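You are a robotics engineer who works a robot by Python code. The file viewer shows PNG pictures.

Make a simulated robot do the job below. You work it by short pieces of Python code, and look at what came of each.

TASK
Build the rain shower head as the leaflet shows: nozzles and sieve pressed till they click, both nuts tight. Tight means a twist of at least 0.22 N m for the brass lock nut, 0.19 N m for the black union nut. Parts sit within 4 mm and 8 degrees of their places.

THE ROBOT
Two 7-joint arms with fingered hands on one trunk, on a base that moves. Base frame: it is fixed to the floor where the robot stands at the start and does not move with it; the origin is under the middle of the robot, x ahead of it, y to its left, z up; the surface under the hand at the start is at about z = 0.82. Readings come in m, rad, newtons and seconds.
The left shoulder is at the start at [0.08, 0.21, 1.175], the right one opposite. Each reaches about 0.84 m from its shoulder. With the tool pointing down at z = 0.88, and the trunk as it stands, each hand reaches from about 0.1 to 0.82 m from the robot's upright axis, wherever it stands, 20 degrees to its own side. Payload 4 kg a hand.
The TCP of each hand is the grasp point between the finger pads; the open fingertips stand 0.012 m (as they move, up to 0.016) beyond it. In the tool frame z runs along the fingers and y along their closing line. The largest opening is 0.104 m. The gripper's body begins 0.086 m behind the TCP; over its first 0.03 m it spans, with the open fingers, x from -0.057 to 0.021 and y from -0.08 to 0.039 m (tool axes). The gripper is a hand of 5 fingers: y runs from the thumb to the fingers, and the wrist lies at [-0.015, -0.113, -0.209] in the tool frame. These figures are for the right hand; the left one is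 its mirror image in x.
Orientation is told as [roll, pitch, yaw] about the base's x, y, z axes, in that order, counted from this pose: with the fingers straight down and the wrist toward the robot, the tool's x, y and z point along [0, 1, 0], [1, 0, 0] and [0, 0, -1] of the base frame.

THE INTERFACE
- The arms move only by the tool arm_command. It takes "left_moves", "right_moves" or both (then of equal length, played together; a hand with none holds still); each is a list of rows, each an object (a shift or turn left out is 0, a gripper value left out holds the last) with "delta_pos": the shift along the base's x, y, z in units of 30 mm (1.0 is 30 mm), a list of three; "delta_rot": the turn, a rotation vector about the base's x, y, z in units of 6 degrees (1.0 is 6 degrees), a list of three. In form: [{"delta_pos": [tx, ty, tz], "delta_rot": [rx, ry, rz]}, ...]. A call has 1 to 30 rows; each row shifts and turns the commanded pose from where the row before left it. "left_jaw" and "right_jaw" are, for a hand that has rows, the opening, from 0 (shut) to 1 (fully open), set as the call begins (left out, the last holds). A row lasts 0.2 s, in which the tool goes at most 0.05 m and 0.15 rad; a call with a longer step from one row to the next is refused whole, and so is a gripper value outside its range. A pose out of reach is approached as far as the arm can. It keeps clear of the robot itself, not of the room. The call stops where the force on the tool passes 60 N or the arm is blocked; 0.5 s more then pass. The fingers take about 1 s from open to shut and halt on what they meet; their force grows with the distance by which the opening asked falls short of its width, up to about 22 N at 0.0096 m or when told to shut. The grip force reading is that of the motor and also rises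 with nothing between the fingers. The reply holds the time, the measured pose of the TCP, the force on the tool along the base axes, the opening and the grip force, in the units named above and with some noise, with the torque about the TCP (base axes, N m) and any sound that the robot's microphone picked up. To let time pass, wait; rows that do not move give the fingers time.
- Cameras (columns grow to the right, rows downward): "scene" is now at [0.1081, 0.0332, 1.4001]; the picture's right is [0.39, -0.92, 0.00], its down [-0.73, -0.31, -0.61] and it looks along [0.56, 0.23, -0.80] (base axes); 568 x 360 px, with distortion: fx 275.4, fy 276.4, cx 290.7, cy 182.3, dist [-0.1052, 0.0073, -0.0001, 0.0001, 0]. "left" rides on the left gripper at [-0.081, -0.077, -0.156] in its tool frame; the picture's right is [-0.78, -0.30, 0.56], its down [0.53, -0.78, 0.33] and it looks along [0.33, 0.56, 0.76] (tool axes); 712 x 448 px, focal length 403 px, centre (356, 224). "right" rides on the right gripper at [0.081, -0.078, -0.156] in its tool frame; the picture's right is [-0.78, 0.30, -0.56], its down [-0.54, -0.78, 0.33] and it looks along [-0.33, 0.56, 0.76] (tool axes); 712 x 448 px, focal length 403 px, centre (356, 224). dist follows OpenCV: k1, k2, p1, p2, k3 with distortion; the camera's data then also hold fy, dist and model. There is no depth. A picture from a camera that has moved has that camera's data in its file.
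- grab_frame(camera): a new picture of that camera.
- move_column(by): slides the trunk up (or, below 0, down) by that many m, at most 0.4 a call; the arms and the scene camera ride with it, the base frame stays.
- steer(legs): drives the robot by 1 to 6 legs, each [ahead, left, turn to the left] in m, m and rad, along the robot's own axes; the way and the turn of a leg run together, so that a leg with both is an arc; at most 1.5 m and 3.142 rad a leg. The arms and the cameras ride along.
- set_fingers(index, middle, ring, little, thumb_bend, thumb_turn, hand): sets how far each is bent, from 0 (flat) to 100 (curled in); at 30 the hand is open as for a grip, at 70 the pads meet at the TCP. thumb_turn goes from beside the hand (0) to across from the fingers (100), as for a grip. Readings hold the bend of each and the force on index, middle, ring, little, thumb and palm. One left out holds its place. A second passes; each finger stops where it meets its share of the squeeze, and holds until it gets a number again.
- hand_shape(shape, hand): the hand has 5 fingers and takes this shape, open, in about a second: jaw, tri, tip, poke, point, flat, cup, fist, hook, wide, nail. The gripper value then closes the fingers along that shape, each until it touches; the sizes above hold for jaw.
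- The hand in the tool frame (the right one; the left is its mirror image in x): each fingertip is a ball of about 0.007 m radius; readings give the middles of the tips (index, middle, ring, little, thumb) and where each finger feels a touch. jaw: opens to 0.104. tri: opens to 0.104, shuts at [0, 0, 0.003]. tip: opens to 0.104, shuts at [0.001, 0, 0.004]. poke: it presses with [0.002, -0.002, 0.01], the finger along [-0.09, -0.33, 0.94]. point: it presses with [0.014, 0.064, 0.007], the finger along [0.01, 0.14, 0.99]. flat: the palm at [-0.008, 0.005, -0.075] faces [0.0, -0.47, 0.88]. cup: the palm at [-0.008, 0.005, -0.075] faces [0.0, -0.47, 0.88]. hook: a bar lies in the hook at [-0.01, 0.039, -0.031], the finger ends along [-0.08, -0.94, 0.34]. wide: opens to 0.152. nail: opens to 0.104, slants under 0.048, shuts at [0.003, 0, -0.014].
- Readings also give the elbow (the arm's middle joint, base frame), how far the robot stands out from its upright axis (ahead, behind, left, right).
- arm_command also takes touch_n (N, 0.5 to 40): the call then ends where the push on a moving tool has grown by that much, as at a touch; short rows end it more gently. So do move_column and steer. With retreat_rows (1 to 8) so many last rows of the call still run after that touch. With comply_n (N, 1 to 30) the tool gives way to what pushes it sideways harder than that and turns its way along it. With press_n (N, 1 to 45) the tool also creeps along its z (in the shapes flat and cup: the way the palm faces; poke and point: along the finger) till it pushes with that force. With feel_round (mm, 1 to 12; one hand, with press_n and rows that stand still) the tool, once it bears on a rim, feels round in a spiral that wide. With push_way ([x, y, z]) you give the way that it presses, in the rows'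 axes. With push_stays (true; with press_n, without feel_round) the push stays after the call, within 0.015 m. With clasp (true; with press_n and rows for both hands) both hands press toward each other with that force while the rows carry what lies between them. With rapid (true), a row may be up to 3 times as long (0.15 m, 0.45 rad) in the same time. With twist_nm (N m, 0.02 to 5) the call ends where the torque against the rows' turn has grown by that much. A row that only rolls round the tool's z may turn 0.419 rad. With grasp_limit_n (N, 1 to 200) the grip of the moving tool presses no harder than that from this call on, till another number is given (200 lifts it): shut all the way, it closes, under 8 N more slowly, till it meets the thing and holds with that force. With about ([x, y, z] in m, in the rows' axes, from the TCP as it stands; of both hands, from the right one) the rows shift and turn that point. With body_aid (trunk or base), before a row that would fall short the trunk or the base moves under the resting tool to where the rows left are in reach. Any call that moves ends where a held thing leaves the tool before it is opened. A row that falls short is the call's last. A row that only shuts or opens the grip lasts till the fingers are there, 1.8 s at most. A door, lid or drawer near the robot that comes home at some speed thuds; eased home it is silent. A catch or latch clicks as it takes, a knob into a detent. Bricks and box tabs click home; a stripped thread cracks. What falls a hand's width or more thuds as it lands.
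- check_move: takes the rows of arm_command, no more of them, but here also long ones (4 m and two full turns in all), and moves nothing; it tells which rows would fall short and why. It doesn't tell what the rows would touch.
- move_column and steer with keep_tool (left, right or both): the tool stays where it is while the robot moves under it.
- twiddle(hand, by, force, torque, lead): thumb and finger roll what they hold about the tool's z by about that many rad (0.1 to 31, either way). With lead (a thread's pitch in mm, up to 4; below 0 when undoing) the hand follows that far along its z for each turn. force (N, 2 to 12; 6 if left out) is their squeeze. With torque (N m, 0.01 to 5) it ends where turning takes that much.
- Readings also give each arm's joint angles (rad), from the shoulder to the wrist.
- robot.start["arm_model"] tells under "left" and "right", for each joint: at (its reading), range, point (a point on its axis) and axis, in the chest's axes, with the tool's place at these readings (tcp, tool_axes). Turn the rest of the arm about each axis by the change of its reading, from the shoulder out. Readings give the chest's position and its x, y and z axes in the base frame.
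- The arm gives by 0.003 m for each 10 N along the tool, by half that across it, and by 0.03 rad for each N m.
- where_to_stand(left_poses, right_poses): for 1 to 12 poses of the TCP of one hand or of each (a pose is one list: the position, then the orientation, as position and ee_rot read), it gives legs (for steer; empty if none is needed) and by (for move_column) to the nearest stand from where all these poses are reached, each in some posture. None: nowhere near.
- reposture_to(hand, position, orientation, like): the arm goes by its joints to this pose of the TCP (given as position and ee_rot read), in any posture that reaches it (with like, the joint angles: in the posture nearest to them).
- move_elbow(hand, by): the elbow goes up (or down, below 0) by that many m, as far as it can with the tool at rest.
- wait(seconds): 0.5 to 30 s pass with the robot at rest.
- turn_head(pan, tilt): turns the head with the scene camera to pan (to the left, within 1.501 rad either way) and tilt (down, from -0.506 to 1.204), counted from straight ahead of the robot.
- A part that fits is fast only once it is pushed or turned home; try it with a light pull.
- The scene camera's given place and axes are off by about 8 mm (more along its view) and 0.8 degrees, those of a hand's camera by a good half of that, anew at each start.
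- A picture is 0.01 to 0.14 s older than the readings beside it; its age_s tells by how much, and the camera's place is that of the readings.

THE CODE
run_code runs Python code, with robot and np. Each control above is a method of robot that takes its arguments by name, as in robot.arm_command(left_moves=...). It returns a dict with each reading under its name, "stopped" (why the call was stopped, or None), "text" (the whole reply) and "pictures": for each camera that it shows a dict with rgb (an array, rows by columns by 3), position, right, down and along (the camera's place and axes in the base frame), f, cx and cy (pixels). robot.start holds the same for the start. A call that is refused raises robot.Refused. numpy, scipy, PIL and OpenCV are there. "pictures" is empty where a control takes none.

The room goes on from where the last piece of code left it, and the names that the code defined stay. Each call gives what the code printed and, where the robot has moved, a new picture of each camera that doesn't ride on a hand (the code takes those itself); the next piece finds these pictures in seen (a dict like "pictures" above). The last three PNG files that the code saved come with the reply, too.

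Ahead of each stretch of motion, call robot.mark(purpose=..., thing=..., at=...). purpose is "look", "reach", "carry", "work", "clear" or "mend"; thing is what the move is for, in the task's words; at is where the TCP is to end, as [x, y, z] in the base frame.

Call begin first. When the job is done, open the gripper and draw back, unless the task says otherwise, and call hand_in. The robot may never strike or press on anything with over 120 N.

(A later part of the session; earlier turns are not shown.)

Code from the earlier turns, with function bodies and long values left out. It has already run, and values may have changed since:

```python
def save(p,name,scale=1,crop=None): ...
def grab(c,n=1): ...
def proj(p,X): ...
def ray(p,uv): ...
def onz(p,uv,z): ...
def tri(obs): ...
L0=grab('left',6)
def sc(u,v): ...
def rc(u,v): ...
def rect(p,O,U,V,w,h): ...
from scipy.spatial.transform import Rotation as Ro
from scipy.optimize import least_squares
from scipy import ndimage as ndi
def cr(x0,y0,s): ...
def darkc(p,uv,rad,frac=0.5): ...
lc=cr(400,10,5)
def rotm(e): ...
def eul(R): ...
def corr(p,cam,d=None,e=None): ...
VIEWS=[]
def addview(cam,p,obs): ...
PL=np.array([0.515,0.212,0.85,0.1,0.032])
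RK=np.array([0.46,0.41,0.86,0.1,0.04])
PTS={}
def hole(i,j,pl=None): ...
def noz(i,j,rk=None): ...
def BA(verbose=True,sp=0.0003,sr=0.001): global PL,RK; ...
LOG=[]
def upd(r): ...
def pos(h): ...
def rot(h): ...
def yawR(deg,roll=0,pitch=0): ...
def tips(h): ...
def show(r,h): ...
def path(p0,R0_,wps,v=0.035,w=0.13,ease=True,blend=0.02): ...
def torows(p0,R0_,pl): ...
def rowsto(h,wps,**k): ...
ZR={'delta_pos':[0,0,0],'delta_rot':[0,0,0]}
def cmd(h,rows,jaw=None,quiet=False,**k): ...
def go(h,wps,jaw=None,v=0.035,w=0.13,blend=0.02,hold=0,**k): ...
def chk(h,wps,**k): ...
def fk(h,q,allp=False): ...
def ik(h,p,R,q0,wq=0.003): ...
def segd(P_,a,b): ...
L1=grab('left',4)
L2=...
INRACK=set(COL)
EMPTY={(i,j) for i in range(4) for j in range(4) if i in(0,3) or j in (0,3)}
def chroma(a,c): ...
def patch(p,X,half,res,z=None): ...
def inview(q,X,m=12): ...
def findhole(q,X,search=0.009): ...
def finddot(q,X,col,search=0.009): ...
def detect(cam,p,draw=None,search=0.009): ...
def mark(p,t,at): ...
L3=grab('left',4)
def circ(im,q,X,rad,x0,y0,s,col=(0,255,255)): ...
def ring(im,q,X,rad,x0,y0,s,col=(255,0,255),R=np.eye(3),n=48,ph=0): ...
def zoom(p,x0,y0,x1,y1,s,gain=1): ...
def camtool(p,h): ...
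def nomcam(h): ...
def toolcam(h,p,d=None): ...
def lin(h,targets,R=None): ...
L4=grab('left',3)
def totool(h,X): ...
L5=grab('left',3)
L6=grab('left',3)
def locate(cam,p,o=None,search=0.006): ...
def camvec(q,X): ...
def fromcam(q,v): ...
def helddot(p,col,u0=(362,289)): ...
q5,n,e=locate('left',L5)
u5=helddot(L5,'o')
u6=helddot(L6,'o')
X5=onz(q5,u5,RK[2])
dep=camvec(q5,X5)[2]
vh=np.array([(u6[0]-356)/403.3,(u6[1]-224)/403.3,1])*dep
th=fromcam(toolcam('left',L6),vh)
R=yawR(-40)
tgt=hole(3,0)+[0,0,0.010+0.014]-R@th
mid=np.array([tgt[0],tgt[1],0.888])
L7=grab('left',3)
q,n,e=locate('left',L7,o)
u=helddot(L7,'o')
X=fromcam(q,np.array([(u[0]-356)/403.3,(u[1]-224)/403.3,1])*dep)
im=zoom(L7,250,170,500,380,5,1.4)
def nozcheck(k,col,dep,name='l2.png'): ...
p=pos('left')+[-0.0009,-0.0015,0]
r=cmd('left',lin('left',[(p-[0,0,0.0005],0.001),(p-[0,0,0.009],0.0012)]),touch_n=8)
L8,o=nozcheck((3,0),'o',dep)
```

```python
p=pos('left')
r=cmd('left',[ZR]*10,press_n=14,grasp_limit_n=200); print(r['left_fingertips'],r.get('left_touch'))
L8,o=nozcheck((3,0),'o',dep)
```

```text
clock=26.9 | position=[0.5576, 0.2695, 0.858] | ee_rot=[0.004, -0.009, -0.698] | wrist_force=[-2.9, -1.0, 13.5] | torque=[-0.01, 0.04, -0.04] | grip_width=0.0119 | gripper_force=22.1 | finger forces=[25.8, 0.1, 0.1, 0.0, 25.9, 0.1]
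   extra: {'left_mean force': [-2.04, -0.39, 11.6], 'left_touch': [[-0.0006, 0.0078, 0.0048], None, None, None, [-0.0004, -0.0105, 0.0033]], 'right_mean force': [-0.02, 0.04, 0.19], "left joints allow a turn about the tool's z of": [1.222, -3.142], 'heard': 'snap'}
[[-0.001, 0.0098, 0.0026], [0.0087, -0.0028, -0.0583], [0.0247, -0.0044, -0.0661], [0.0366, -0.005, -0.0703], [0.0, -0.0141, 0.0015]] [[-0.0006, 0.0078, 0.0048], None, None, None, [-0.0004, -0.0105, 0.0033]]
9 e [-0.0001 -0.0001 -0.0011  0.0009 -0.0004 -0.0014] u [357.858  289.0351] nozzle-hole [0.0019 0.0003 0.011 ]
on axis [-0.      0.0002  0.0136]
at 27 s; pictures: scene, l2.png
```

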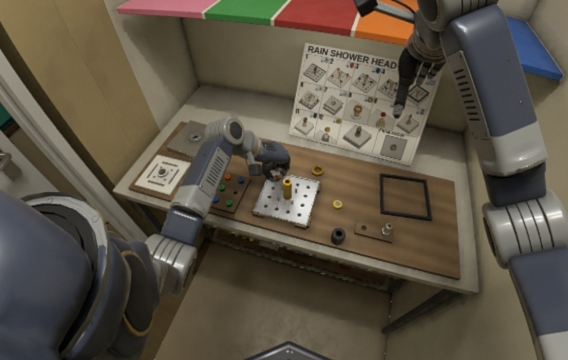

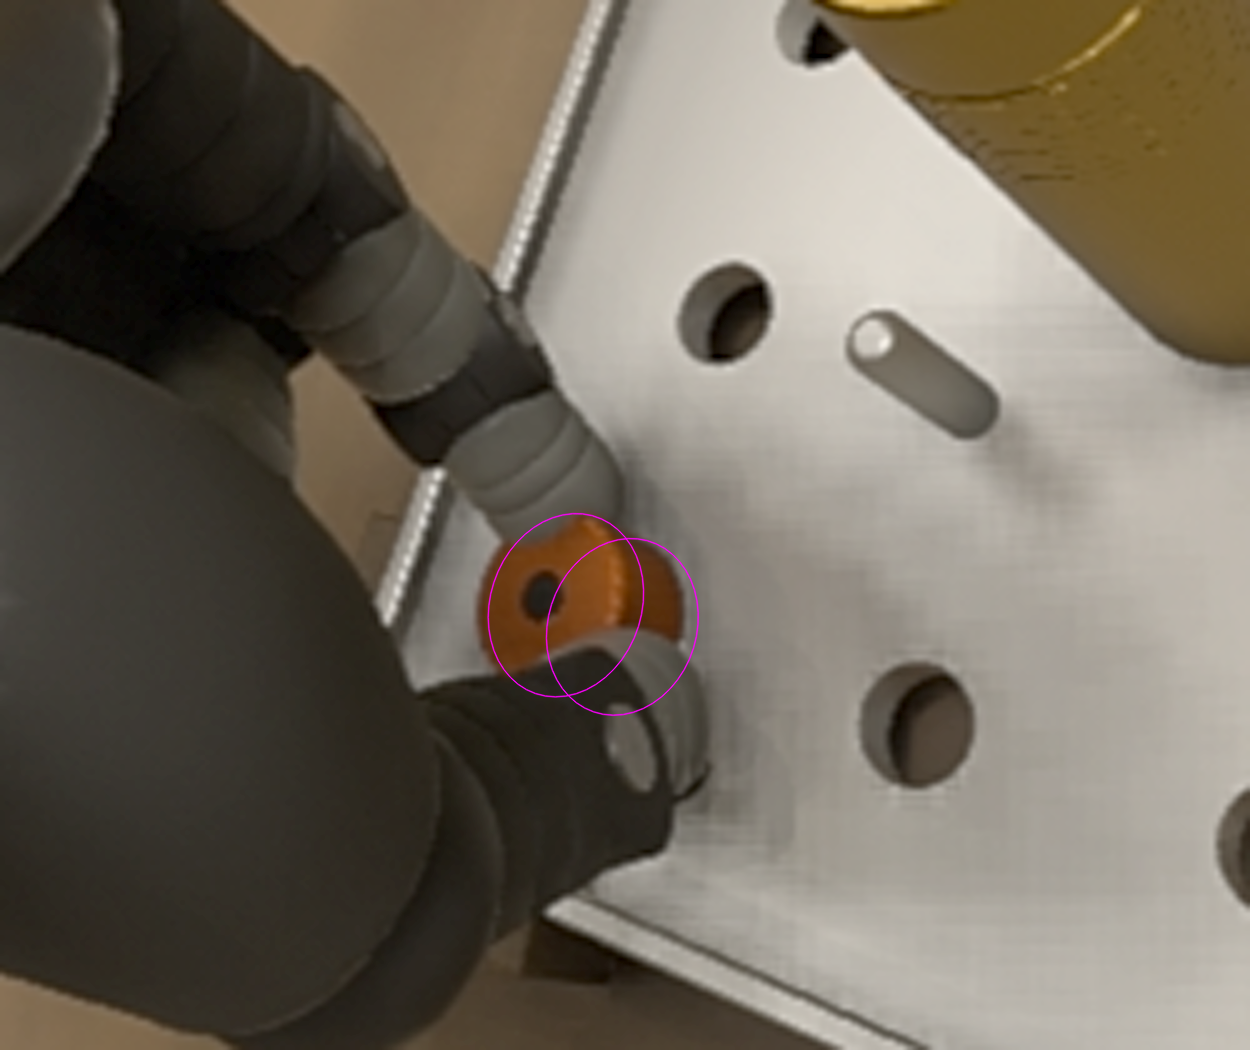

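```python
print(LOG[-1][-400:])
q6,n,e=locate('left',L6); print(n,e)
u=darkc(L6,(250+789/5,170+683/5),13)
d=ray(q6,u); N=noz(1,3); t=((N-q6['position'])[:2]@d[:2])/(d[:2]@d[:2]); print('rack hole',q6['position']+d*t-N)
im,W=patch(q6,N-[0,0,0.0103],0.012,0.00005); 
q,n,e=locate('left',L8); H=hole(3,0)
z1=zoom(L8,320,250,410,340,9,1.6)
for hh,c in [(0.0136,(255,0,255)),(0.003,(0,255,255))]: ring(z1,q,H+[0,0,hh],0.008,320,250,9,c)
q4,n,e=locate('left',L4); z2=zoom(L4,320,250,410,340,9,1.6); f=finddot(q4,N,'o')[1]
for hh,c in [(0,(255,0,255)),(-0.0106,(0,255,255))]: ring(z2,q4,f+[0,0,hh],0.008,320,250,9,c)
save(np.hstack([z1,z2]),'l2.png'); save(im,'l.png')
```

```text
689]
right_elbow: [0.3695, -0.1876, 1.1881]
left joints allow a turn about the tool's z of: [1.222, -3.142]
trunk travel left (down, up): [-0.651, 0.189]
robot x, y, heading: [-0.0004, -0.0021, -0.0]
stands out: [0.667, 0.27, 0.408, 0.282]
chest position: [0.0017, -0.0004, 1.2755]
chest axes: [[1.0, 0.0, -0.001], [0.0, 1.0, -0.0001], [0.001, 0.0001, 1.0]]
head pan, tilt: [0.398, 0.916]
heard: snap
13 [-0.0003  0.0004 -0.0007 -0.0003  0.0002  0.0006]
rack hole [-0.      0.0005 -0.0097]
at 27 s; pictures: l2.png, l.png
```

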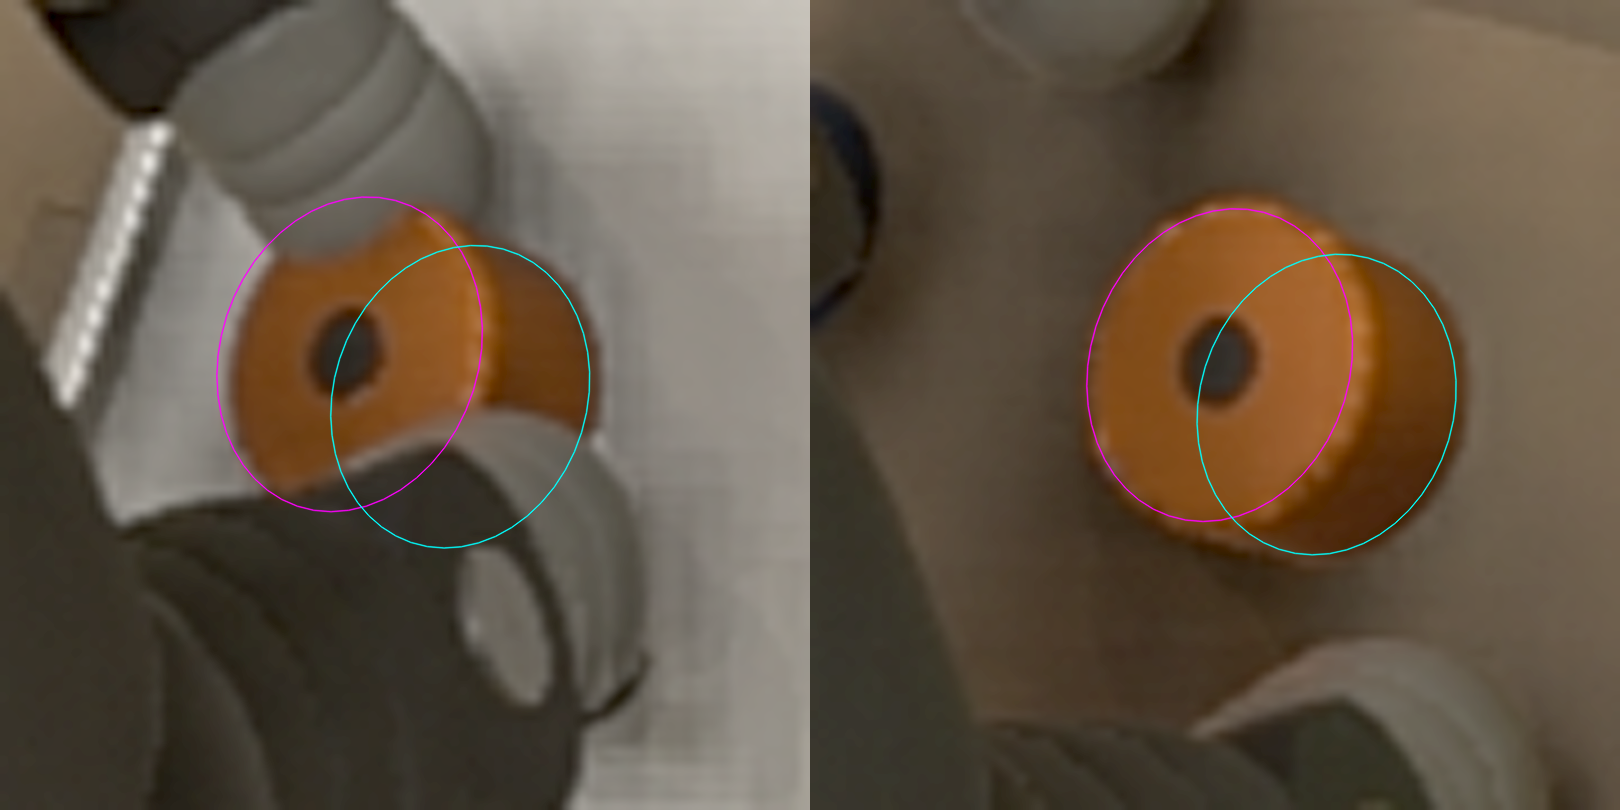

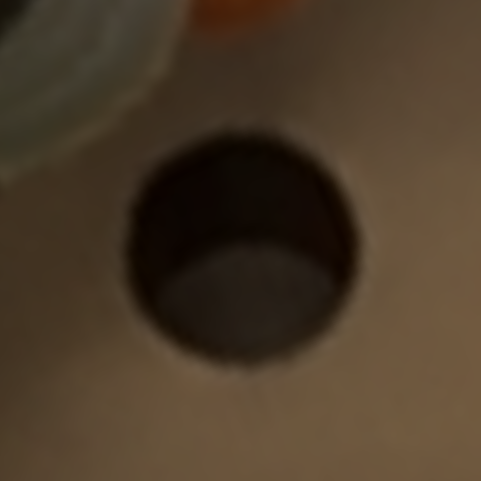

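```python
r=cmd('left',[ZR]*5,press_n=3,push_way=[0,0,1]); print(r['left_fingertips'],r.get('left_touch'))
L8,o=nozcheck((3,0),'o',dep)
```

```text
clock=28.1 | position=[0.5577, 0.2703, 0.8631] | ee_rot=[0.002, -0.005, -0.698] | wrist_force=[0.3, -1.1, -1.5] | torque=[0.0, 0.01, 0.02] | grip_width=0.0113 | gripper_force=21.7 | finger forces=[18.9, 0.0, 0.1, 0.0, 17.9, 0.0]
   extra: {'left_mean force': [-0.65, -0.66, 0.45], 'left_touch': [[-0.0008, 0.008, 0.0043], None, None, None, [-0.0014, -0.0078, 0.0012]], 'right_mean force': [0.05, 0.01, 0.2], "left joints allow a turn about the tool's z of": [1.396, -3.142]}
[[-0.0014, 0.0105, 0.0034], [0.0087, -0.0028, -0.0583], [0.0247, -0.0044, -0.0661], [0.0366, -0.005, -0.0703], [-0.0019, -0.0139, 0.0016]] [[-0.0008, 0.008, 0.0043], None, None, None, [-0.0014, -0.0078, 0.0012]]
8 e [-0.      0.0014 -0.0037 -0.0306  0.0003 -0.0012] u [359.9606 287.009 ] nozzle-hole [0.0012 0.0004 0.0118]
on axis [-0.      0.0004  0.0135]
at 28 s; pictures: scene, l2.png
```

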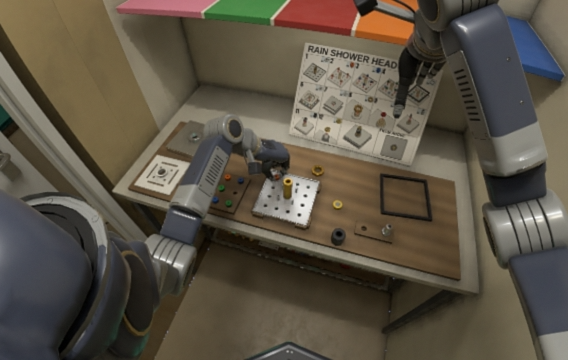

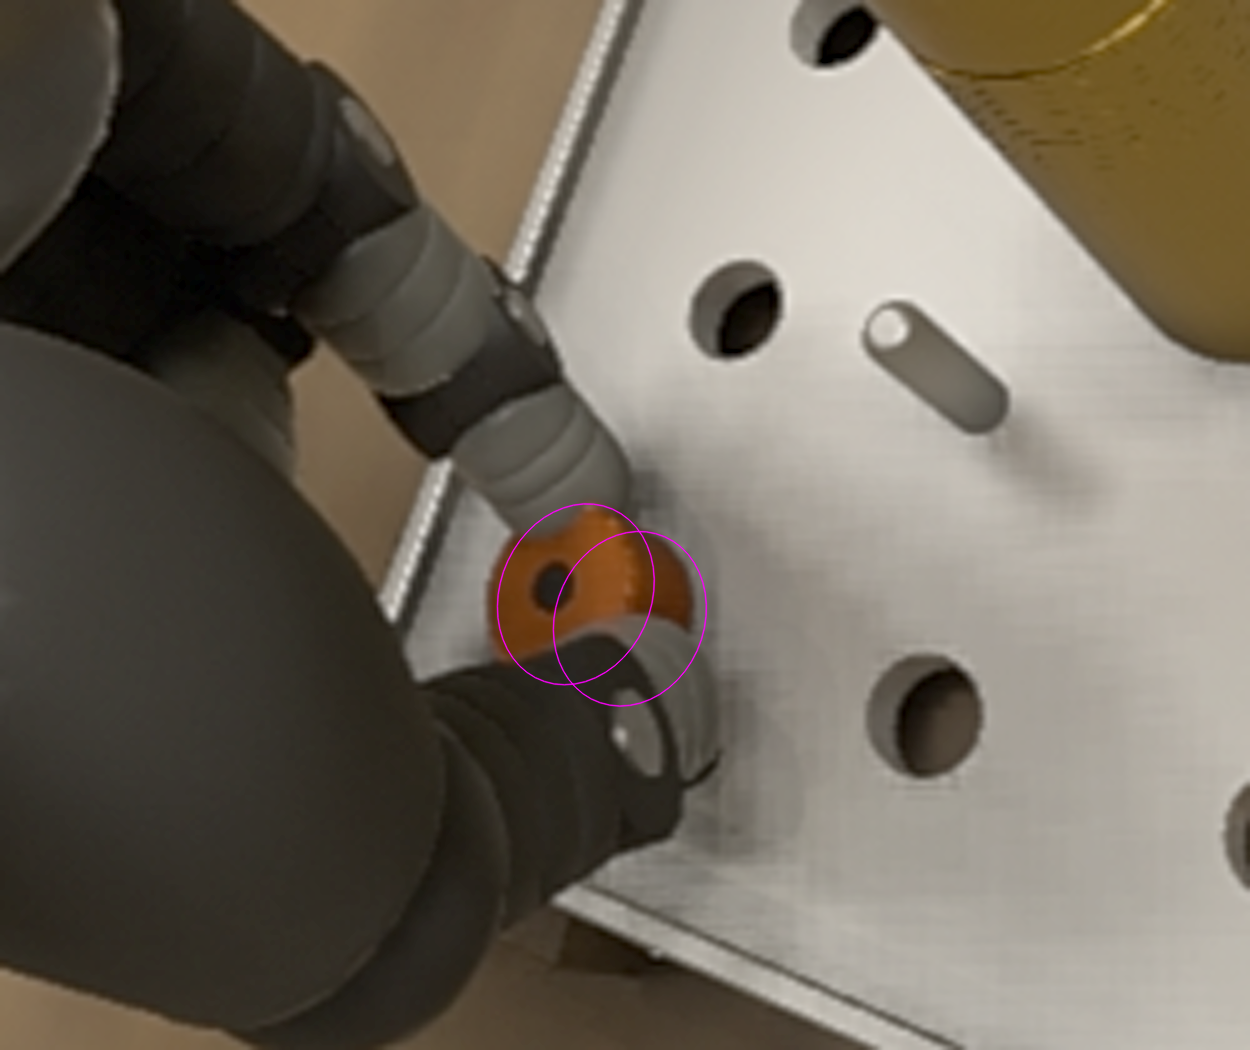

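```python
p=pos('left')
r=cmd('left',lin('left',[(p-[0.0003,0,0.005],0.002)]),quiet=True)
r=cmd('left',[ZR]*7,press_n=22); print(r['left_fingertips'],r.get('left_touch'))
L8,o=nozcheck((3,0),'o',dep)
```

```text
clock=30.6 | position=[0.5594, 0.2706, 0.8576] | ee_rot=[0.006, -0.016, -0.694] | wrist_force=[-2.9, -0.6, 22.7] | torque=[-0.1, 0.11, 0.07] | grip_width=0.0114 | gripper_force=22.2 | finger forces=[29.5, 0.0, 0.1, 0.0, 29.2, 0.0]
   extra: {'left_mean force': [-2.3, -0.93, 17.28], 'left_touch': [[-0.0025, 0.0094, 0.0061], None, None, None, [-0.0033, -0.0112, 0.0045]], 'right_mean force': [0.11, 0.09, 0.07], "left joints allow a turn about the tool's z of": [1.222, -3.142]}
[[-0.0014, 0.0092, 0.0025], [0.0087, -0.0028, -0.0583], [0.0247, -0.0044, -0.0661], [0.0366, -0.005, -0.0703], [-0.0031, -0.013, 0.002]] [[-0.0025, 0.0094, 0.0061], None, None, None, [-0.0033, -0.0112, 0.0045]]
9 e [-0.0002 -0.0011 -0.     -0.0012 -0.0003 -0.0025] u [360.5852 287.6294] nozzle-hole [0.0021 0.0005 0.0106]
on axis [-0.      0.0004  0.0135]
at 31 s; pictures: scene, l2.png
```

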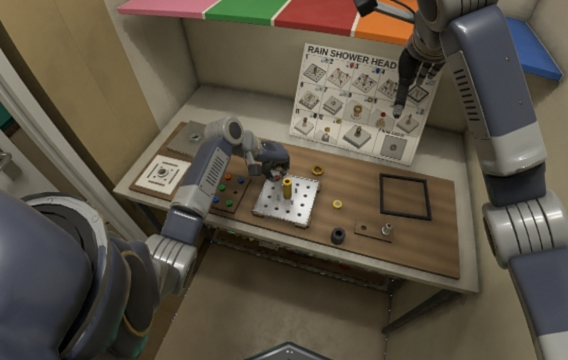

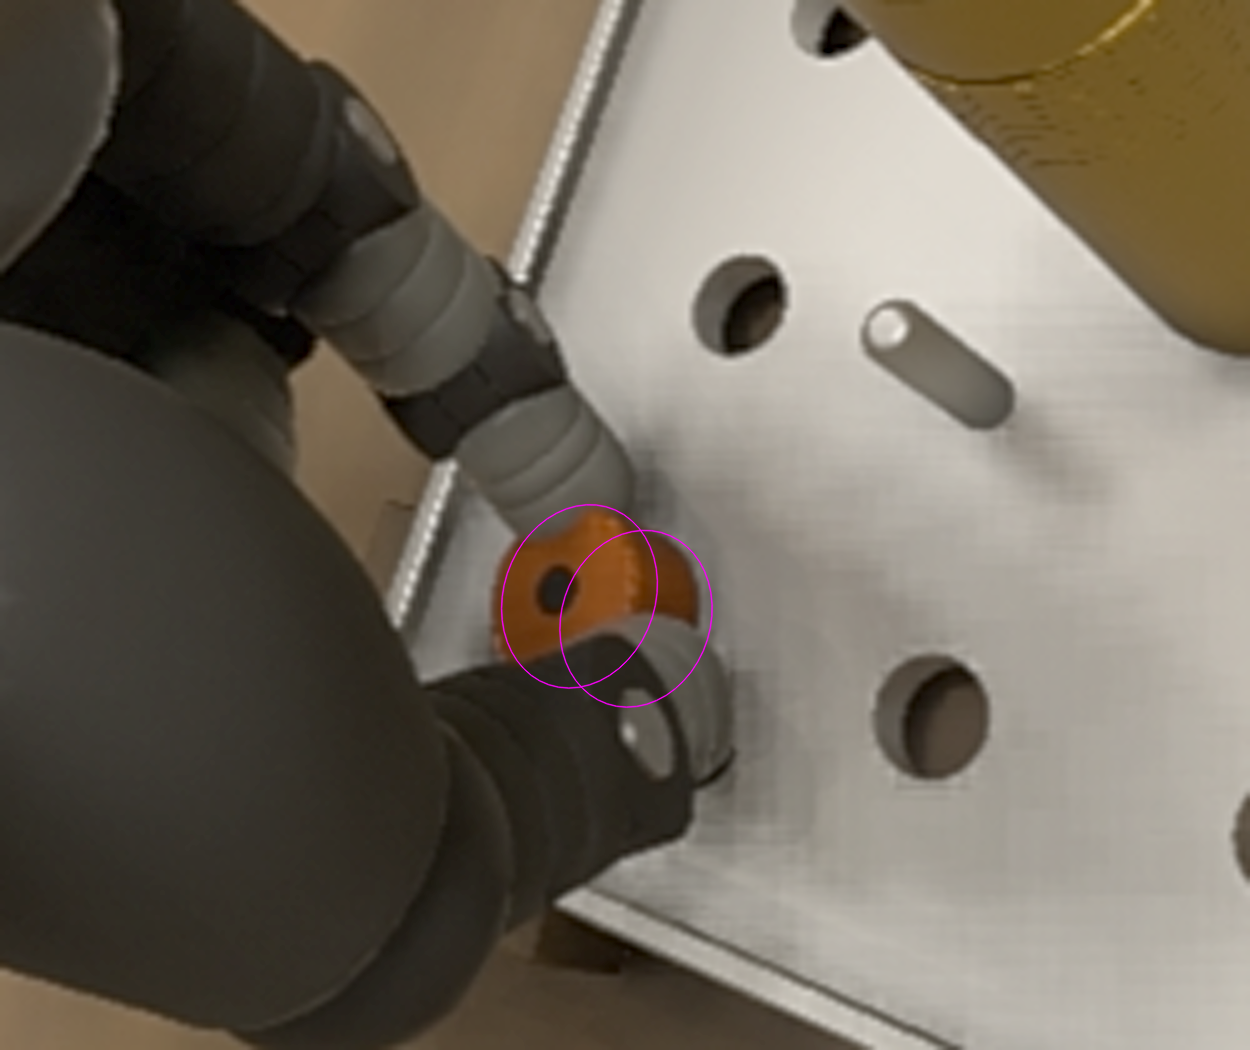

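```python
EMPTY.discard((3,0))
r=upd(robot.wait(seconds=0.5)); show(r,'left')
mark('clear','orange nozzle',pos('left')+[0,0,0.03])
p=pos('left')
r=cmd('left',[ZR]+lin('left',[(p+[0,0,0.004],0.004),(p+[0,0,0.03],0.013)]),jaw=0.032); print(r['left_fingertips'])
L9=grab('left',3); o=detect('left',L9); q,n,e=locate('left',L9,o); print(n,e); addview('left',L9,o)
H=hole(3,0); f=finddot(q,H+[0,0,0.0105],'o'); print(f[1]-H if f else None)
u=proj(q,H).astype(int); x0,y0=u[0]-55,u[1]-50; im=zoom(L9,x0,y0,x0+100,y0+90,9,1.5)
ring(im,q,H,0.0085,x0,y0,9,(0,255,255)); ring(im,q,H+[0,0,.010],0.0085,x0,y0,9); save(im,'l2.png')
```

```text
clock=31.1 | position=[0.5594, 0.2706, 0.8576] | ee_rot=[0.006, -0.016, -0.694] | wrist_force=[-3.9, 0.0, 22.2] | torque=[-0.05, 0.09, 0.02] | grip_width=0.0114 | gripper_force=21.7 | finger forces=[29.5, 0.0, 0.1, 0.0, 29.0, 0.0]
   extra: {'left_mean force': [-3.6, -0.4, 22.4], 'left_touch': [[-0.0029, 0.0096, 0.0062], None, None, None, [-0.0035, -0.0119, 0.0051]], 'right_mean force': [0.21, 0.31, -0.27]}
clock=33.2 | position=[0.5544, 0.27, 0.876] | ee_rot=[0.001, -0.003, -0.692] | wrist_force=[-0.2, -0.3, -0.3] | torque=[0.01, -0.01, -0.01] | grip_width=0.0273 | gripper_force=0.1 | finger forces=[0.1, 0.0, 0.1, 0.0, 0.0, 0.0]
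   extra: {"left joints allow a turn about the tool's z of": [1.396, -3.316]}
[[-0.0007, 0.022, 0.0042], [0.0081, -0.004, -0.0479], [0.0244, -0.0078, -0.056], [0.0355, -0.008, -0.0621], [0.0, -0.0229, 0.0034]]
9 [-0.0003 -0.0004 -0.0011 -0.0001 -0.0009 -0.0012]
[0.002  0.0007 0.0105]
at 33 s; pictures: scene, l2.png
```

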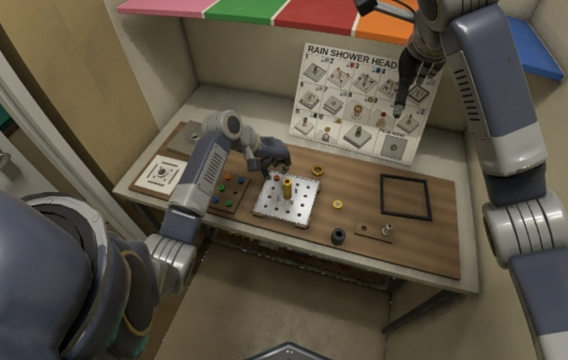

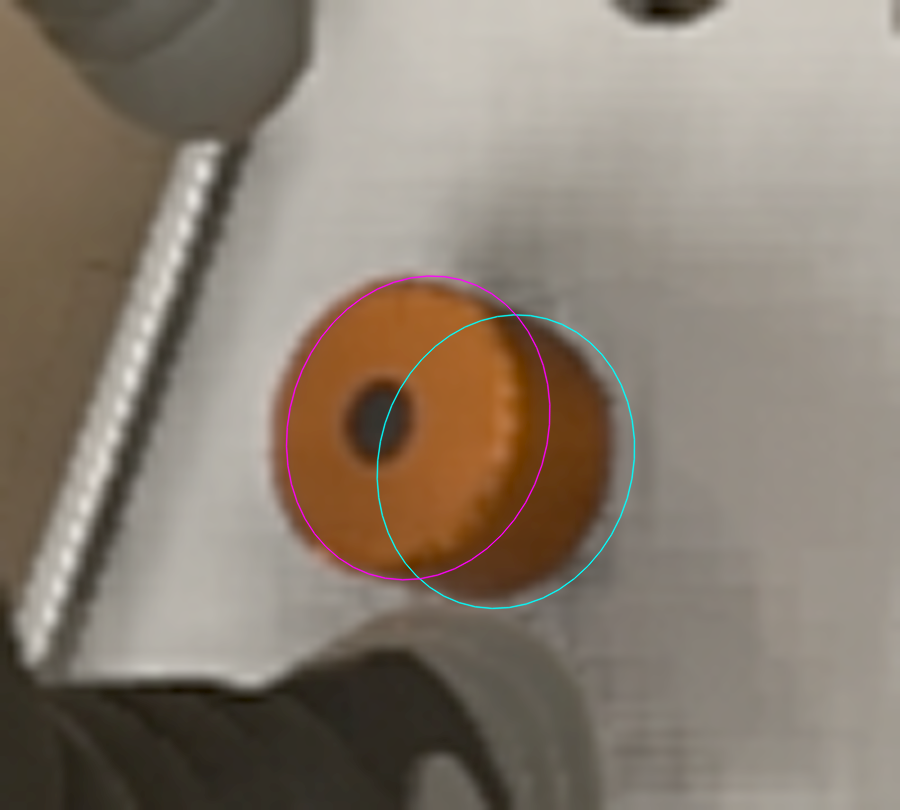

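```python
qt=toolcam('left',L6)
def onx(uv,x):
    d=ray(qt,uv); return qt['position']+d*(x-qt['position'][0])/d[0]
for n,uv,xs in [('DIP disc',(352,231),(-.008,-.011)),('PIP disc',(321,196),(-.012,-.016)),('MCP outer',(250,125),(-.015,-.024)),('thumb IP disc',(378,324),(-.008,-.011)),('thumb MP outer',(325,380),(-.005,-.012)),('thumb base',(215,345),(-.005,-.015))]:
    print(n,[onx(uv,x) for x in xs])
S5=grab('scene',8); save(zoom(S5,215,115,325,215,12,1.4),'s.png')
for hk in [(0,0),(0,3),(3,3),(1,0),(0,2),(2,3),(3,1)]:
    ok=[]
    for y in range(-135,136,15):
        q,e=ik('left',hole(*hk)+[0,0,0.03],yawR(y),[0.8,0.55,-0.5,1.4,-0.6*np.radians(y)+0.3,-1.5,np.radians(y)*1.1],0.002)
        if e<0.001 and q[5]>-1.97: ok.append(y)
    print(hk,ok)
```

```text
DIP disc [array([-0.008 ,  0.0235, -0.0083]), array([-0.011 ,  0.0189, -0.0149])]
PIP disc [array([-0.012 ,  0.0292, -0.0346]), array([-0.016 ,  0.0223, -0.0424])]
MCP outer [array([-0.015 ,  0.0405, -0.0752]), array([-0.024 ,  0.0224, -0.0874])]
thumb IP disc [array([-0.008 , -0.0253, -0.0158]), array([-0.011 , -0.0277, -0.0222])]
thumb MP outer [array([-0.005 , -0.0472, -0.0555]), array([-0.012 , -0.0503, -0.0656])]
thumb base [array([-0.005 , -0.0404, -0.0933]), array([-0.015 , -0.0458, -0.1022])]
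(0, 0) [-135, -120, -105, -90, -75, -60, -45, -30, -15, 0, 15, 30, 45, 60, 75]
(0, 3) [-135, -120, -105, -90, -75, -60, -45, -30, -15, 0, 15, 30, 45, 60, 75]
(3, 3) [-120, -105, -90, -75, -60, -45, -30, -15, 0, 15, 30, 45, 60, 75, 90, 105, 120]
(1, 0) [-135, -120, -105, -90, -75, -60, -45, -30, -15, 0, 15, 30, 45, 60, 75, 90]
(0, 2) [-135, -120, -105, -90, -75, -60, -45, -30, -15, 0, 15, 30, 45, 60, 75]
(2, 3) [-135, -120, -105, -90, -75, -60, -45, -30, -15, 0, 15, 30, 45, 60, 75, 90]
(3, 1) [-120, -105, -90, -75, -60, -45, -30, -15, 0, 15, 30, 45, 60, 75, 90, 105, 120, 135]
at 33 s; pictures: s.png
```

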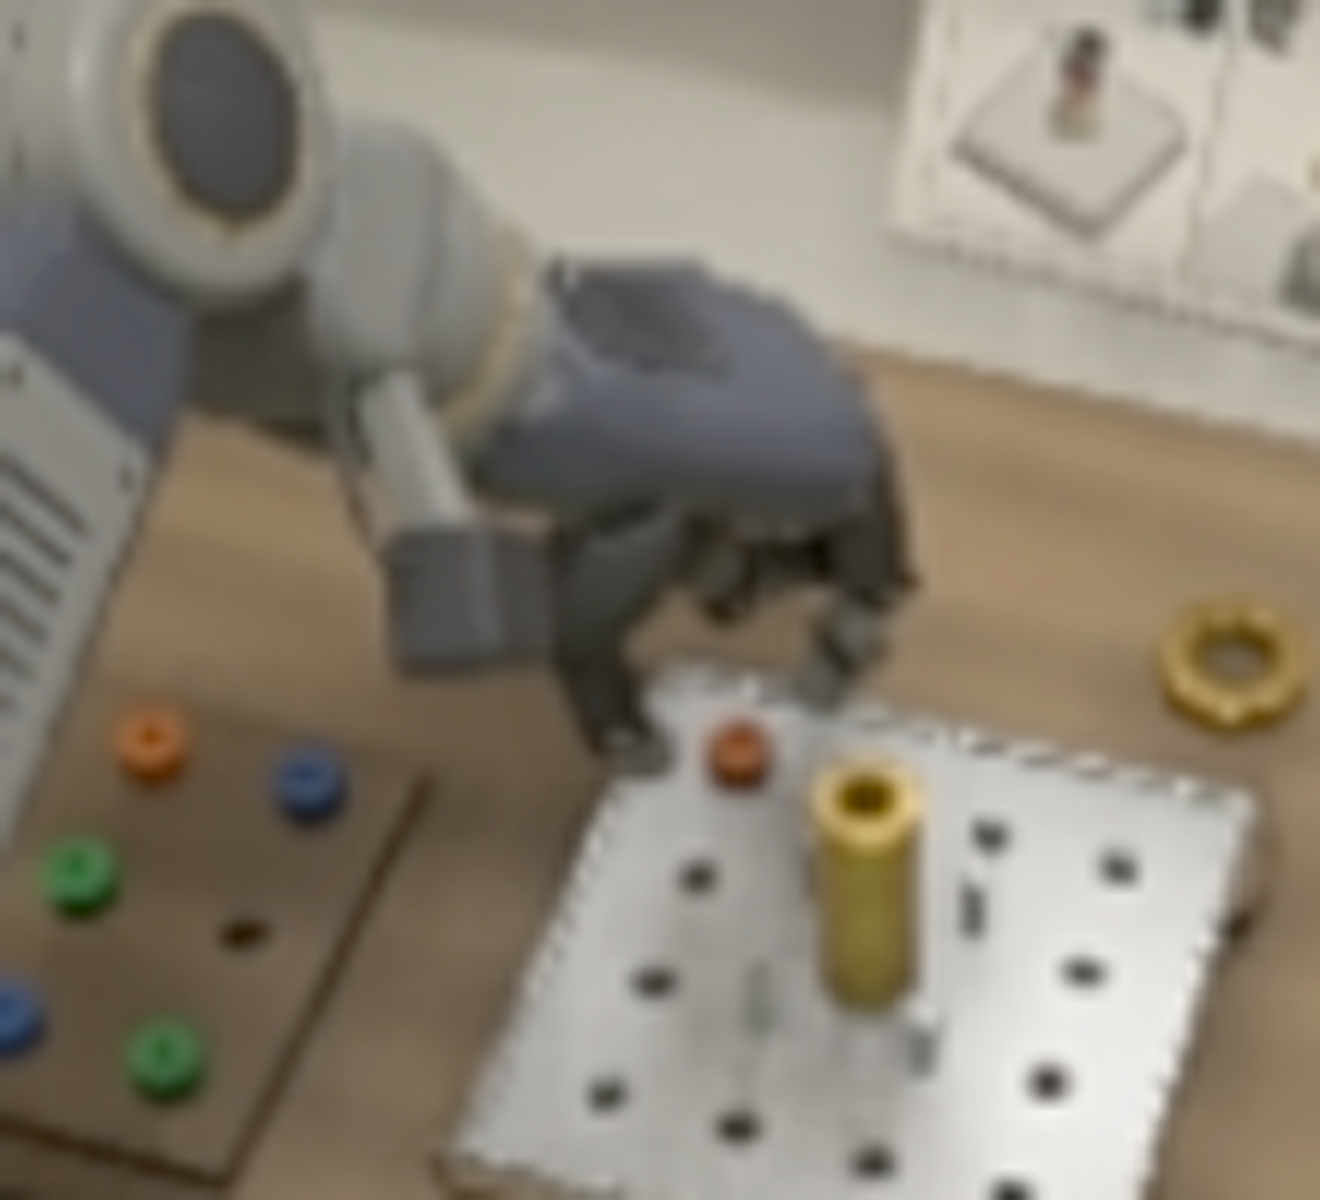

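```python
c2=cr(0,0,2)
def vobs(p): return [o for c,pp,o in VIEWS if pp is p][0]
vobs(L7).update({'pinFL':c2(875,491),'pinNL':c2(1067,533),'pinNR':c2(1121,338),'tube':c2(909,314),'c33':c2(829,170),'nut':c2(694,229)})
vobs(L3).update({'pinFL':c2(774,164),'pinNL':c2(889,158),'pinNR':c2(930,38),'c30':c2(622,333),'c00':c2(1056,378)})
vobs(L2).update({'pinFL':c2(959,273),'pinNL':c2(1036,326),'pinNR':c2(1119,241),'tube':c2(999,185),'c33':c2(1042,68),'c30':c2(800,327),'c00':c2(1050,550),'c03':c2(1400,216),'red':c2(727,283)})
vobs(L0).update({'pinFL':lc(413,564),'pinNL':lc(531,686),'pinNR':lc(715,542)})
vobs(L1).update({'tube':c2(1045,291),'red':c2(851,299),'sieve':c2(1267,168),'nut':c2(1030,171)})
BA()
def toplate(X):
    d=np.array(X)-PL[:3]; c,s=np.cos(PL[3]),np.sin(PL[3]); return np.array([c*d[0]+s*d[1],-s*d[0]+c*d[1],d[2]])
def frplate(v):
    c,s=np.cos(PL[3]),np.sin(PL[3]); return PL[:3]+np.array([c*v[0]-s*v[1],s*v[0]+c*v[1],v[2]])
for n in ['pinFL','pinNL','pinNR','tube','c00','c03','c30','c33']: print(n,toplate(PTS[n]))
```

```text
cost 37.18859204135413
scene [-0.0029  0.0017  0.016  -0.0003 -0.0005 -0.0046]
left [-0.0044  0.0049  0.0037 -0.0091  0.008  -0.0072]
right [-0.003   0.0021 -0.0038 -0.0022 -0.0038 -0.0011]
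PL [0.516  0.2182 0.8467 0.1097 0.032 ] [0.0007 0.0007 0.0006 0.0026 0.    ]
RK [0.4635 0.4235 0.8542 0.1098 0.042 ] [0.001  0.0007 0.0004 0.0029 0.    ]
c00 [0.4327 0.2839 0.8501] [0.0009 0.0007 0.0012]
c03 [0.4501 0.1356 0.8491] [0.0013 0.0013 0.0027]
c30 [0.5806 0.3007 0.8522] [0.0017 0.0008 0.0016]
c33 [0.5982 0.152  0.8495] [0.0008 0.0008 0.0009]
g1 [ 0.7105 -0.0089  0.8391] [0.003  0.0017 0.0045]
g2 [ 0.7381 -0.1447  0.8445] [0.0038 0.0028 0.0046]
g4 [ 0.5703 -0.0384  0.8431] [0.0014 0.0015 0.0031]
nut [0.6448 0.1734 0.8448] [0.001  0.0009 0.001 ]
pinFL [0.5339 0.2398 0.8668] [0.0009 0.0007 0.001 ]
pinNL [0.4947 0.2354 0.8658] [0.0008 0.0007 0.0009]
pinNR [0.4986 0.1958 0.8664] [0.0008 0.0007 0.0009]
red [0.6413 0.3159 0.8453] [0.0039 0.0011 0.0039]
sieve [0.5487 0.0811 0.8449] [0.0009 0.0008 0.0013]
tube [0.5161 0.2181 0.914 ] [0.001  0.0007 0.0012]
left rms 0.18 [-0.     -0.0002 -0.0001 -0.0009  0.0002  0.    ] {}
scene rms 0.12 [-0.      0.     -0.      0.0001  0.0001  0.0001] {}
right rms 0.08 [-0.      0.     -0.      0.0001  0.0002  0.    ] {}
left rms 0.12 [-0.0001  0.0001 -0.0001  0.0003  0.0006  0.0006] {}
left rms 0.18 [-0.      0.      0.0006 -0.0004 -0.0008 -0.0001] {}
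scene rms 0.06 [ 0.     -0.     -0.     -0.0002 -0.0001 -0.0001] {}
left rms 0.18 [ 0.0003  0.0002 -0.0003  0.0005  0.0001  0.0008] {}
left rms 0.13 [-0.0002  0.      0.001  -0.0002 -0.0004 -0.0005] {}
left rms 0.17 [ 0.0002 -0.0005 -0.0003 -0.0004 -0.0001  0.0001] {}
left rms 0.05 [-0.0001  0.0002 -0.0003  0.0007  0.0004 -0.0007] {}
pinFL [0.0202 0.0195 0.0201]
pinNL [-0.0193  0.0194  0.0191]
pinNR [-0.0198 -0.0204  0.0197]
tube [ 0.0001 -0.0001  0.0673]
c00 [-0.0756  0.0744  0.0034]
c03 [-0.0746 -0.0749  0.0024]
c30 [0.0732 0.075  0.0055]
c33 [ 0.0745 -0.0748  0.0028]
at 33 s; pictures: none, as the robot has not moved
```

```python
def handpts(op):
    """left hand spheres (tool frame); op = extra opening each side"""
    ch=[[(-.001,.012+op,.004,.007),(-.002,.021+op*.9,-.011,.0085),(-.005,.029+op*.5,-.037,.010),(-.011,.028,-.078,.012)],
        [(0,-.015-op,.002,.008),(0,-.026-op*.9,-.016,.0095),(0,-.037-op*.5,-.05,.013),(0,-.035,-.09,.015)],
        [(.010,.028,-.078,.011),(.010,.016,-.033,.010),(.009,-.006,-.036,.009),(.008,-.004,-.055,.007)],
        [(.029,.026,-.082,.011),(.027,.012,-.040,.010),(.026,-.009,-.044,.009),(.025,-.006,-.062,.007)],
        [(.047,.020,-.088,.011),(.042,.008,-.050,.009),(.039,-.010,-.052,.008),(.036,-.007,-.067,.007)]]
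    out=[]
    for c in ch:
        c=np.array(c)
        for a,b in zip(c[:-1],c[1:]): out+=[a+(b-a)*t for t in np.linspace(0,1,6)]
    return np.array(out)
def cyld(P_,c,r,top):
    dr=np.linalg.norm(P_[:,:2]-c[:2],axis=1)-r; dz=P_[:,2]-top
    return np.where((dr>0)&(dz>0),np.hypot(dr,dz),np.maximum(dr,dz))
def clear(p,R,op,others=(),hp=None):
    S=handpts(op) if hp is None else hp; W=p+S[:,:3]@R.T
    t=(cyld(W,PL[:3],0.012,PL[2]+0.0673)-S[:,3]).min()
    pn=min((cyld(W,frplate([a,b,0]),0.0025,PL[2]+0.02)-S[:,3]).min() for a in(-.02,.02) for b in (-.02,.02))
    nb=min([(cyld(W,hole(*k),0.0085,PL[2]+0.013)-S[:,3]).min() for k in others]+[1])
    return t,pn,nb
ALLH=[(i,j) for i in range(4) for j in range(4) if i in(0,3) or j in (0,3)]
ORA=[(3,0),(0,0),(0,3),(3,3)]; BLU=[(1,0),(0,2),(2,3),(3,1)]; GRE=[(2,0),(0,1),(1,3),(3,2)]
for grp,oth in [(ORA,[]),(BLU,ORA),(GRE,ORA+BLU)]:
    for k in grp:
        s=''
        for y in range(-105,76,15):
            c=clear(hole(*k)+[0,0,0.011],yawR(y),0.006,oth); s+=f' {y}:{min(c)*1000:.0f}{"tpn"[int(np.argmin(c))]}'
        print(k,s)
```

```text
(3, 0)  -105:6p -90:12p -75:19p -60:26p -45:31p -30:31p -15:26p 0:20p 15:12p 30:5p 45:-0p 60:0p 75:6p
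(0, 0)  -105:4t -90:11t -75:15p -60:9p -45:4p -30:3p -15:6p 0:12p 15:19p 30:26p 45:31p 60:31p 75:26p
(0, 3)  -105:6p -90:13p -75:14t -60:8t -45:7t -30:3t -15:4t 0:11t 15:15p 30:9p 45:4p 60:3p 75:6p
(3, 3)  -105:26p -90:20p -75:12p -60:5p -45:-0p -30:0p -15:6p 0:13p 15:14t 30:8t 45:7t 60:3t 75:4t
(1, 0)  -105:-2p -90:-7p -75:-4p -60:-4t -45:-3t -30:2t -15:-3n 0:-7n 15:-7n 30:-3n 45:3n 60:2p 75:-5p
(0, 2)  -105:-1n -90:-7t -75:-10t -60:-12t -45:-10t -30:-5t -15:-2p 0:-7p 15:-4p 30:-4t 45:-3t 60:2t 75:-3n
(2, 3)  -105:-5p -90:-9p -75:-12t -60:-14t -45:-6t -30:4t -15:-1n 0:-7t 15:-10t 30:-12t 45:-10t 60:-5t 75:-2p
(3, 1)  -105:-3n -90:-7n -75:-7n -60:-3n -45:3n -30:2p -15:-5p 0:-9p 15:-12t 30:-14t 45:-6t 60:4t 75:-1n
(2, 0)  -105:-2t -90:-4t -75:-7p -60:-5p -45:2p -30:2n -15:-3n 0:-7n 15:-7n 30:-3n 45:2t 60:-7t 75:-14t
(0, 1)  -105:-10t -90:-13t -75:-8t -60:-3t -45:3t -30:3t -15:-2t 0:-4t 15:-7p 30:-5p 45:2p 60:2n 75:-3n
(1, 3)  -105:-14t -90:-11t -75:-9p -60:-4p -45:-2t -30:-9t -15:-10t 0:-13t 15:-8t 30:-3t 45:3t 60:3t 75:-2t
(3, 2)  -105:-3n -90:-7n -75:-7n -60:-3n -45:2t -30:-7t -15:-14t 0:-11t 15:-9p 30:-4p 45:-2t 60:-9t 75:-10t
at 33 s; pictures: none, as the robot has not moved
```

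```python
def RL(y,lean=0,pit=0): return yawR(y)@Ro.from_rotvec([0,np.radians(lean),0]).as_matrix()@Ro.from_rotvec([np.radians(pit),0,0]).as_matrix()
TIPC=np.array([0,-0.001,0.003])
def posefor(k,R): return hole(*k)+[0,0,0.009]-R@TIPC
def reach(h,p,R,y):
    sg=1 if h=='left' else -1
    q,e=ik(h,p,R,[0.8,0.55,-0.5,1.4,-0.6*np.radians(y)+0.3,-1.5,np.radians(y)*1.1],0.002); return q,e
for grp,oth in [(ORA,[]),(BLU,ORA),(GRE,ORA+BLU)]:
    for k in grp:
        print(k)
        for ln in [-20,-10,0,10,20,30]:
            res=[]
            for y in range(-120,81,5):
                R=RL(y,ln); c=clear(posefor(k,R),R,0.004,oth); res.append((min(c),y,c))
            pk=[res[i] for i in range(1,len(res)-1) if res[i][0]>=res[i-1][0] and res[i][0]>=res[i+1][0] and res[i][0]>0.002]
            print('   lean',ln,' | '.join(f"{y}: {np.round(np.array(c[:3]).clip(0,.099)*1000).astype(int)}" for m,y,c in pk))
print(RL(0,20)[:,2])
```

```text
(3, 0)
   lean -20 -35: [49 32 99]
   lean -10 -40: [49 32 99]
   lean 0 -40: [43 32 99]
   lean 10 -35: [35 32 99]
   lean 20 -95: [ 4  5 99] | -30: [24 28 99]
   lean 30 -35: [15 28 99]
(0, 0)
   lean -20 -70: [10  8 99] | 55: [49 32 99]
   lean -10 -75: [11 13 99] | 50: [49 32 99]
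   lean 0 -75: [15 15 99] | 50: [43 32 99]
   lean 10 -80: [21 20 99] | 55: [35 32 99]
   lean 20 -100: [24 26 99] | -5: [ 4  5 99] | 60: [24 28 99]
   lean 30 55: [15 28 99]
(0, 3)
   lean -20 -75: [ 7 15 99] | 20: [10  8 99]
   lean -10 -80: [16 16 99] | 15: [11 13 99]
   lean 0 -80: [18 18 99] | 15: [15 15 99]
   lean 10 -75: [21 22 99] | 10: [21 20 99]
   lean 20 -50: [29 30 99] | -10: [24 26 99]
   lean 30 -40: [39 33 99]
(3, 3)
   lean -20 15: [ 7 15 99]
   lean -10 10: [16 16 99]
   lean 0 10: [18 18 99]
   lean 10 15: [21 22 99]
   lean 20 40: [29 30 99]
   lean 30 50: [39 33 99]
(1, 0)
   lean -20 -45: [9 9 9] | 60: [23  5  7]
   lean -10 -35: [8 9 5] | 55: [24  6  6]
   lean 0 50: [23  6  6]
   lean 10 -115: [4 4 9] | 45: [16  6  5]
   lean 20 45: [6 4 5]
   lean 30 -115: [18  5  6] | 35: [5 6 2]
(0, 2)
   lean -20 45: [9 9 9]
   lean -10 55: [8 9 5]
   lean 0 
   lean 10 -25: [4 4 9]
   lean 20 -30: [8 7 5]
   lean 30 -25: [18  5  6]
(2, 3)
   lean -20 
   lean -10 
   lean 0 -30: [4 7 5]
   lean 10 -35: [10  7  7] | 65: [4 4 9]
   lean 20 -50: [ 7  6 12] | -35: [14  7  7] | 60: [8 7 5]
   lean 30 -55: [ 7  5 13] | -35: [16  7  7] | 65: [18  5  6]
(3, 1)
   lean -20 -30: [23  5  7]
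   lean -10 -35: [24  6  6]
   lean 0 -40: [23  6  6] | 60: [4 7 5]
   lean 10 -45: [16  6  5] | 55: [10  7  7]
   lean 20 -45: [6 4 5] | 40: [ 7  6 12] | 55: [14  7  7]
   lean 30 -55: [5 6 2] | 35: [ 7  5 13] | 55: [16  7  7]
(2, 0)
   lean -20 -40: [25  7  6] | 60: [8 6 7]
   lean -10 -40: [25  6  7] | 55: [5 7 6]
   lean 0 -35: [17  6  5] | 45: [3 7 3]
   lean 10 -35: [6 4 3]
   lean 20 -110: [7 8 9]
   lean 30 -115: [11  6  6] | -105: [ 7  5 10]
(0, 1)
   lean -20 50: [25  7  6]
   lean -10 50: [25  6  7]
   lean 0 -40: [3 9 5] | -30: [ 3 10  8] | 55: [17  6  5]
   lean 10 -30: [7 9 7] | 55: [6 4 3]
   lean 20 -20: [7 8 9]
   lean 30 -25: [11  6  6] | -15: [ 7  5 10]
(1, 3)
   lean -20 
   lean -10 
   lean 0 50: [3 9 5] | 60: [ 3 10  8]
   lean 10 -45: [3 5 6] | 60: [7 9 7]
   lean 20 -45: [12  6  5] | 70: [7 8 9]
   lean 30 -50: [22  4  4] | 65: [11  6  6] | 75: [ 7  5 10]
(3, 2)
   lean -20 -30: [8 6 7]
   lean -10 -35: [5 7 6]
   lean 0 -45: [3 7 3]
   lean 10 45: [3 5 6]
   lean 20 45: [12  6  5]
   lean 30 40: [22  4  4]
[ 0.      0.342  -0.9397]
at 33 s; pictures: none, as the robot has not moved
```

```python
SEATED=[(3,0)]
def pathclear(wps,op,held,v=0.035,blend=0.015):
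    pl=path(pos('left'),rot('left'),wps,v=v/3,w=0.05,blend=blend); m=[1,1,1,1]
    for p,R in pl:
        S=handpts(op)
        if held: S=np.vstack([S,[[*(TIPC+R.T@[0,0,-0.003]),0.009],[*(TIPC+R.T@[0,0,-0.012]),0.005]]])
        c=clear(p,R,op,SEATED,S); W=p+S[:,:3]@R.T
        rk=min([(cyld(W,noz(*k),0.0085,RK[2])-S[:,3]).min() for k in INRACK]+[1])
        m=np.minimum(m,[*c,rk])
    return np.round(np.array(m)*1000,1)
def above_pick(k,R,dz=0.020): return noz(*k)+[0,0,-0.0022+dz]-R@TIPC
R=RL(15,0,-3); k=(2,2); A=above_pick(k,R)
wps=[(pos('left')+[-0.01,0.03,0.012],None),(A+[0,0,0.014],R),(A,None)]
print(pathclear(wps,0.008,False))
mark('reach','orange nozzle',above_pick(k,R,0))
r=go('left',wps,v=0.035,blend=0.012); print(r['left_fingertips'])
La=grab('left',3); o=detect('left',La,'l.png'); q,n,e=locate('left',La,o); print(n,e); addview('left',La,o)
H=hole(3,0); f=finddot(q,H+[0,0,0.0105],'o'); print(f[1]-H if f else None)
q9=locate('left',L9)[0]; f9=finddot(q9,H+[0,0,0.0105],'o')
if f: 
    X,res=tri([(q,f[0]),(q9,f9[0])]); print('first nozzle dot',X-H,res)
u=proj(q,H).astype(int); x0,y0=u[0]-35,u[1]-35; im=zoom(La,x0,y0,x0+70,y0+60,12,1.5)
ring(im,q,H,0.0085,x0,y0,12,(0,255,255)); ring(im,q,H+[0,0,.010],0.0085,x0,y0,12); save(im,'l2.png')
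```

```text
[43.1 30.3  8.2 13.3]
clock=35.7 | position=[0.5099, 0.4079, 0.8731] | ee_rot=[-0.002, -0.05, 0.257] | wrist_force=[-0.2, 0.5, -1.1] | torque=[0.03, 0.01, 0.0] | grip_width=0.0307 | gripper_force=0.1 | finger forces=[0.0, 0.0, 0.0, 0.1, 0.1, 0.1]
   extra: {"left joints allow a turn about the tool's z of": [2.443, -2.967]}
[[0.0004, 0.0221, 0.0039], [0.0091, -0.0044, -0.0459], [0.0246, -0.007, -0.0554], [0.0355, -0.008, -0.0621], [0.0008, -0.0236, 0.0029]]
5 [ 0.0002  0.0014  0.0004  0.0007  0.0004 -0.001 ]
[0.0023 0.0008 0.0105]
first nozzle dot [0.0024 0.0008 0.0102] [array([0.2, 0.3]), array([-0.3, -0.1])]
at 36 s; pictures: scene, l.png, l2.png
```

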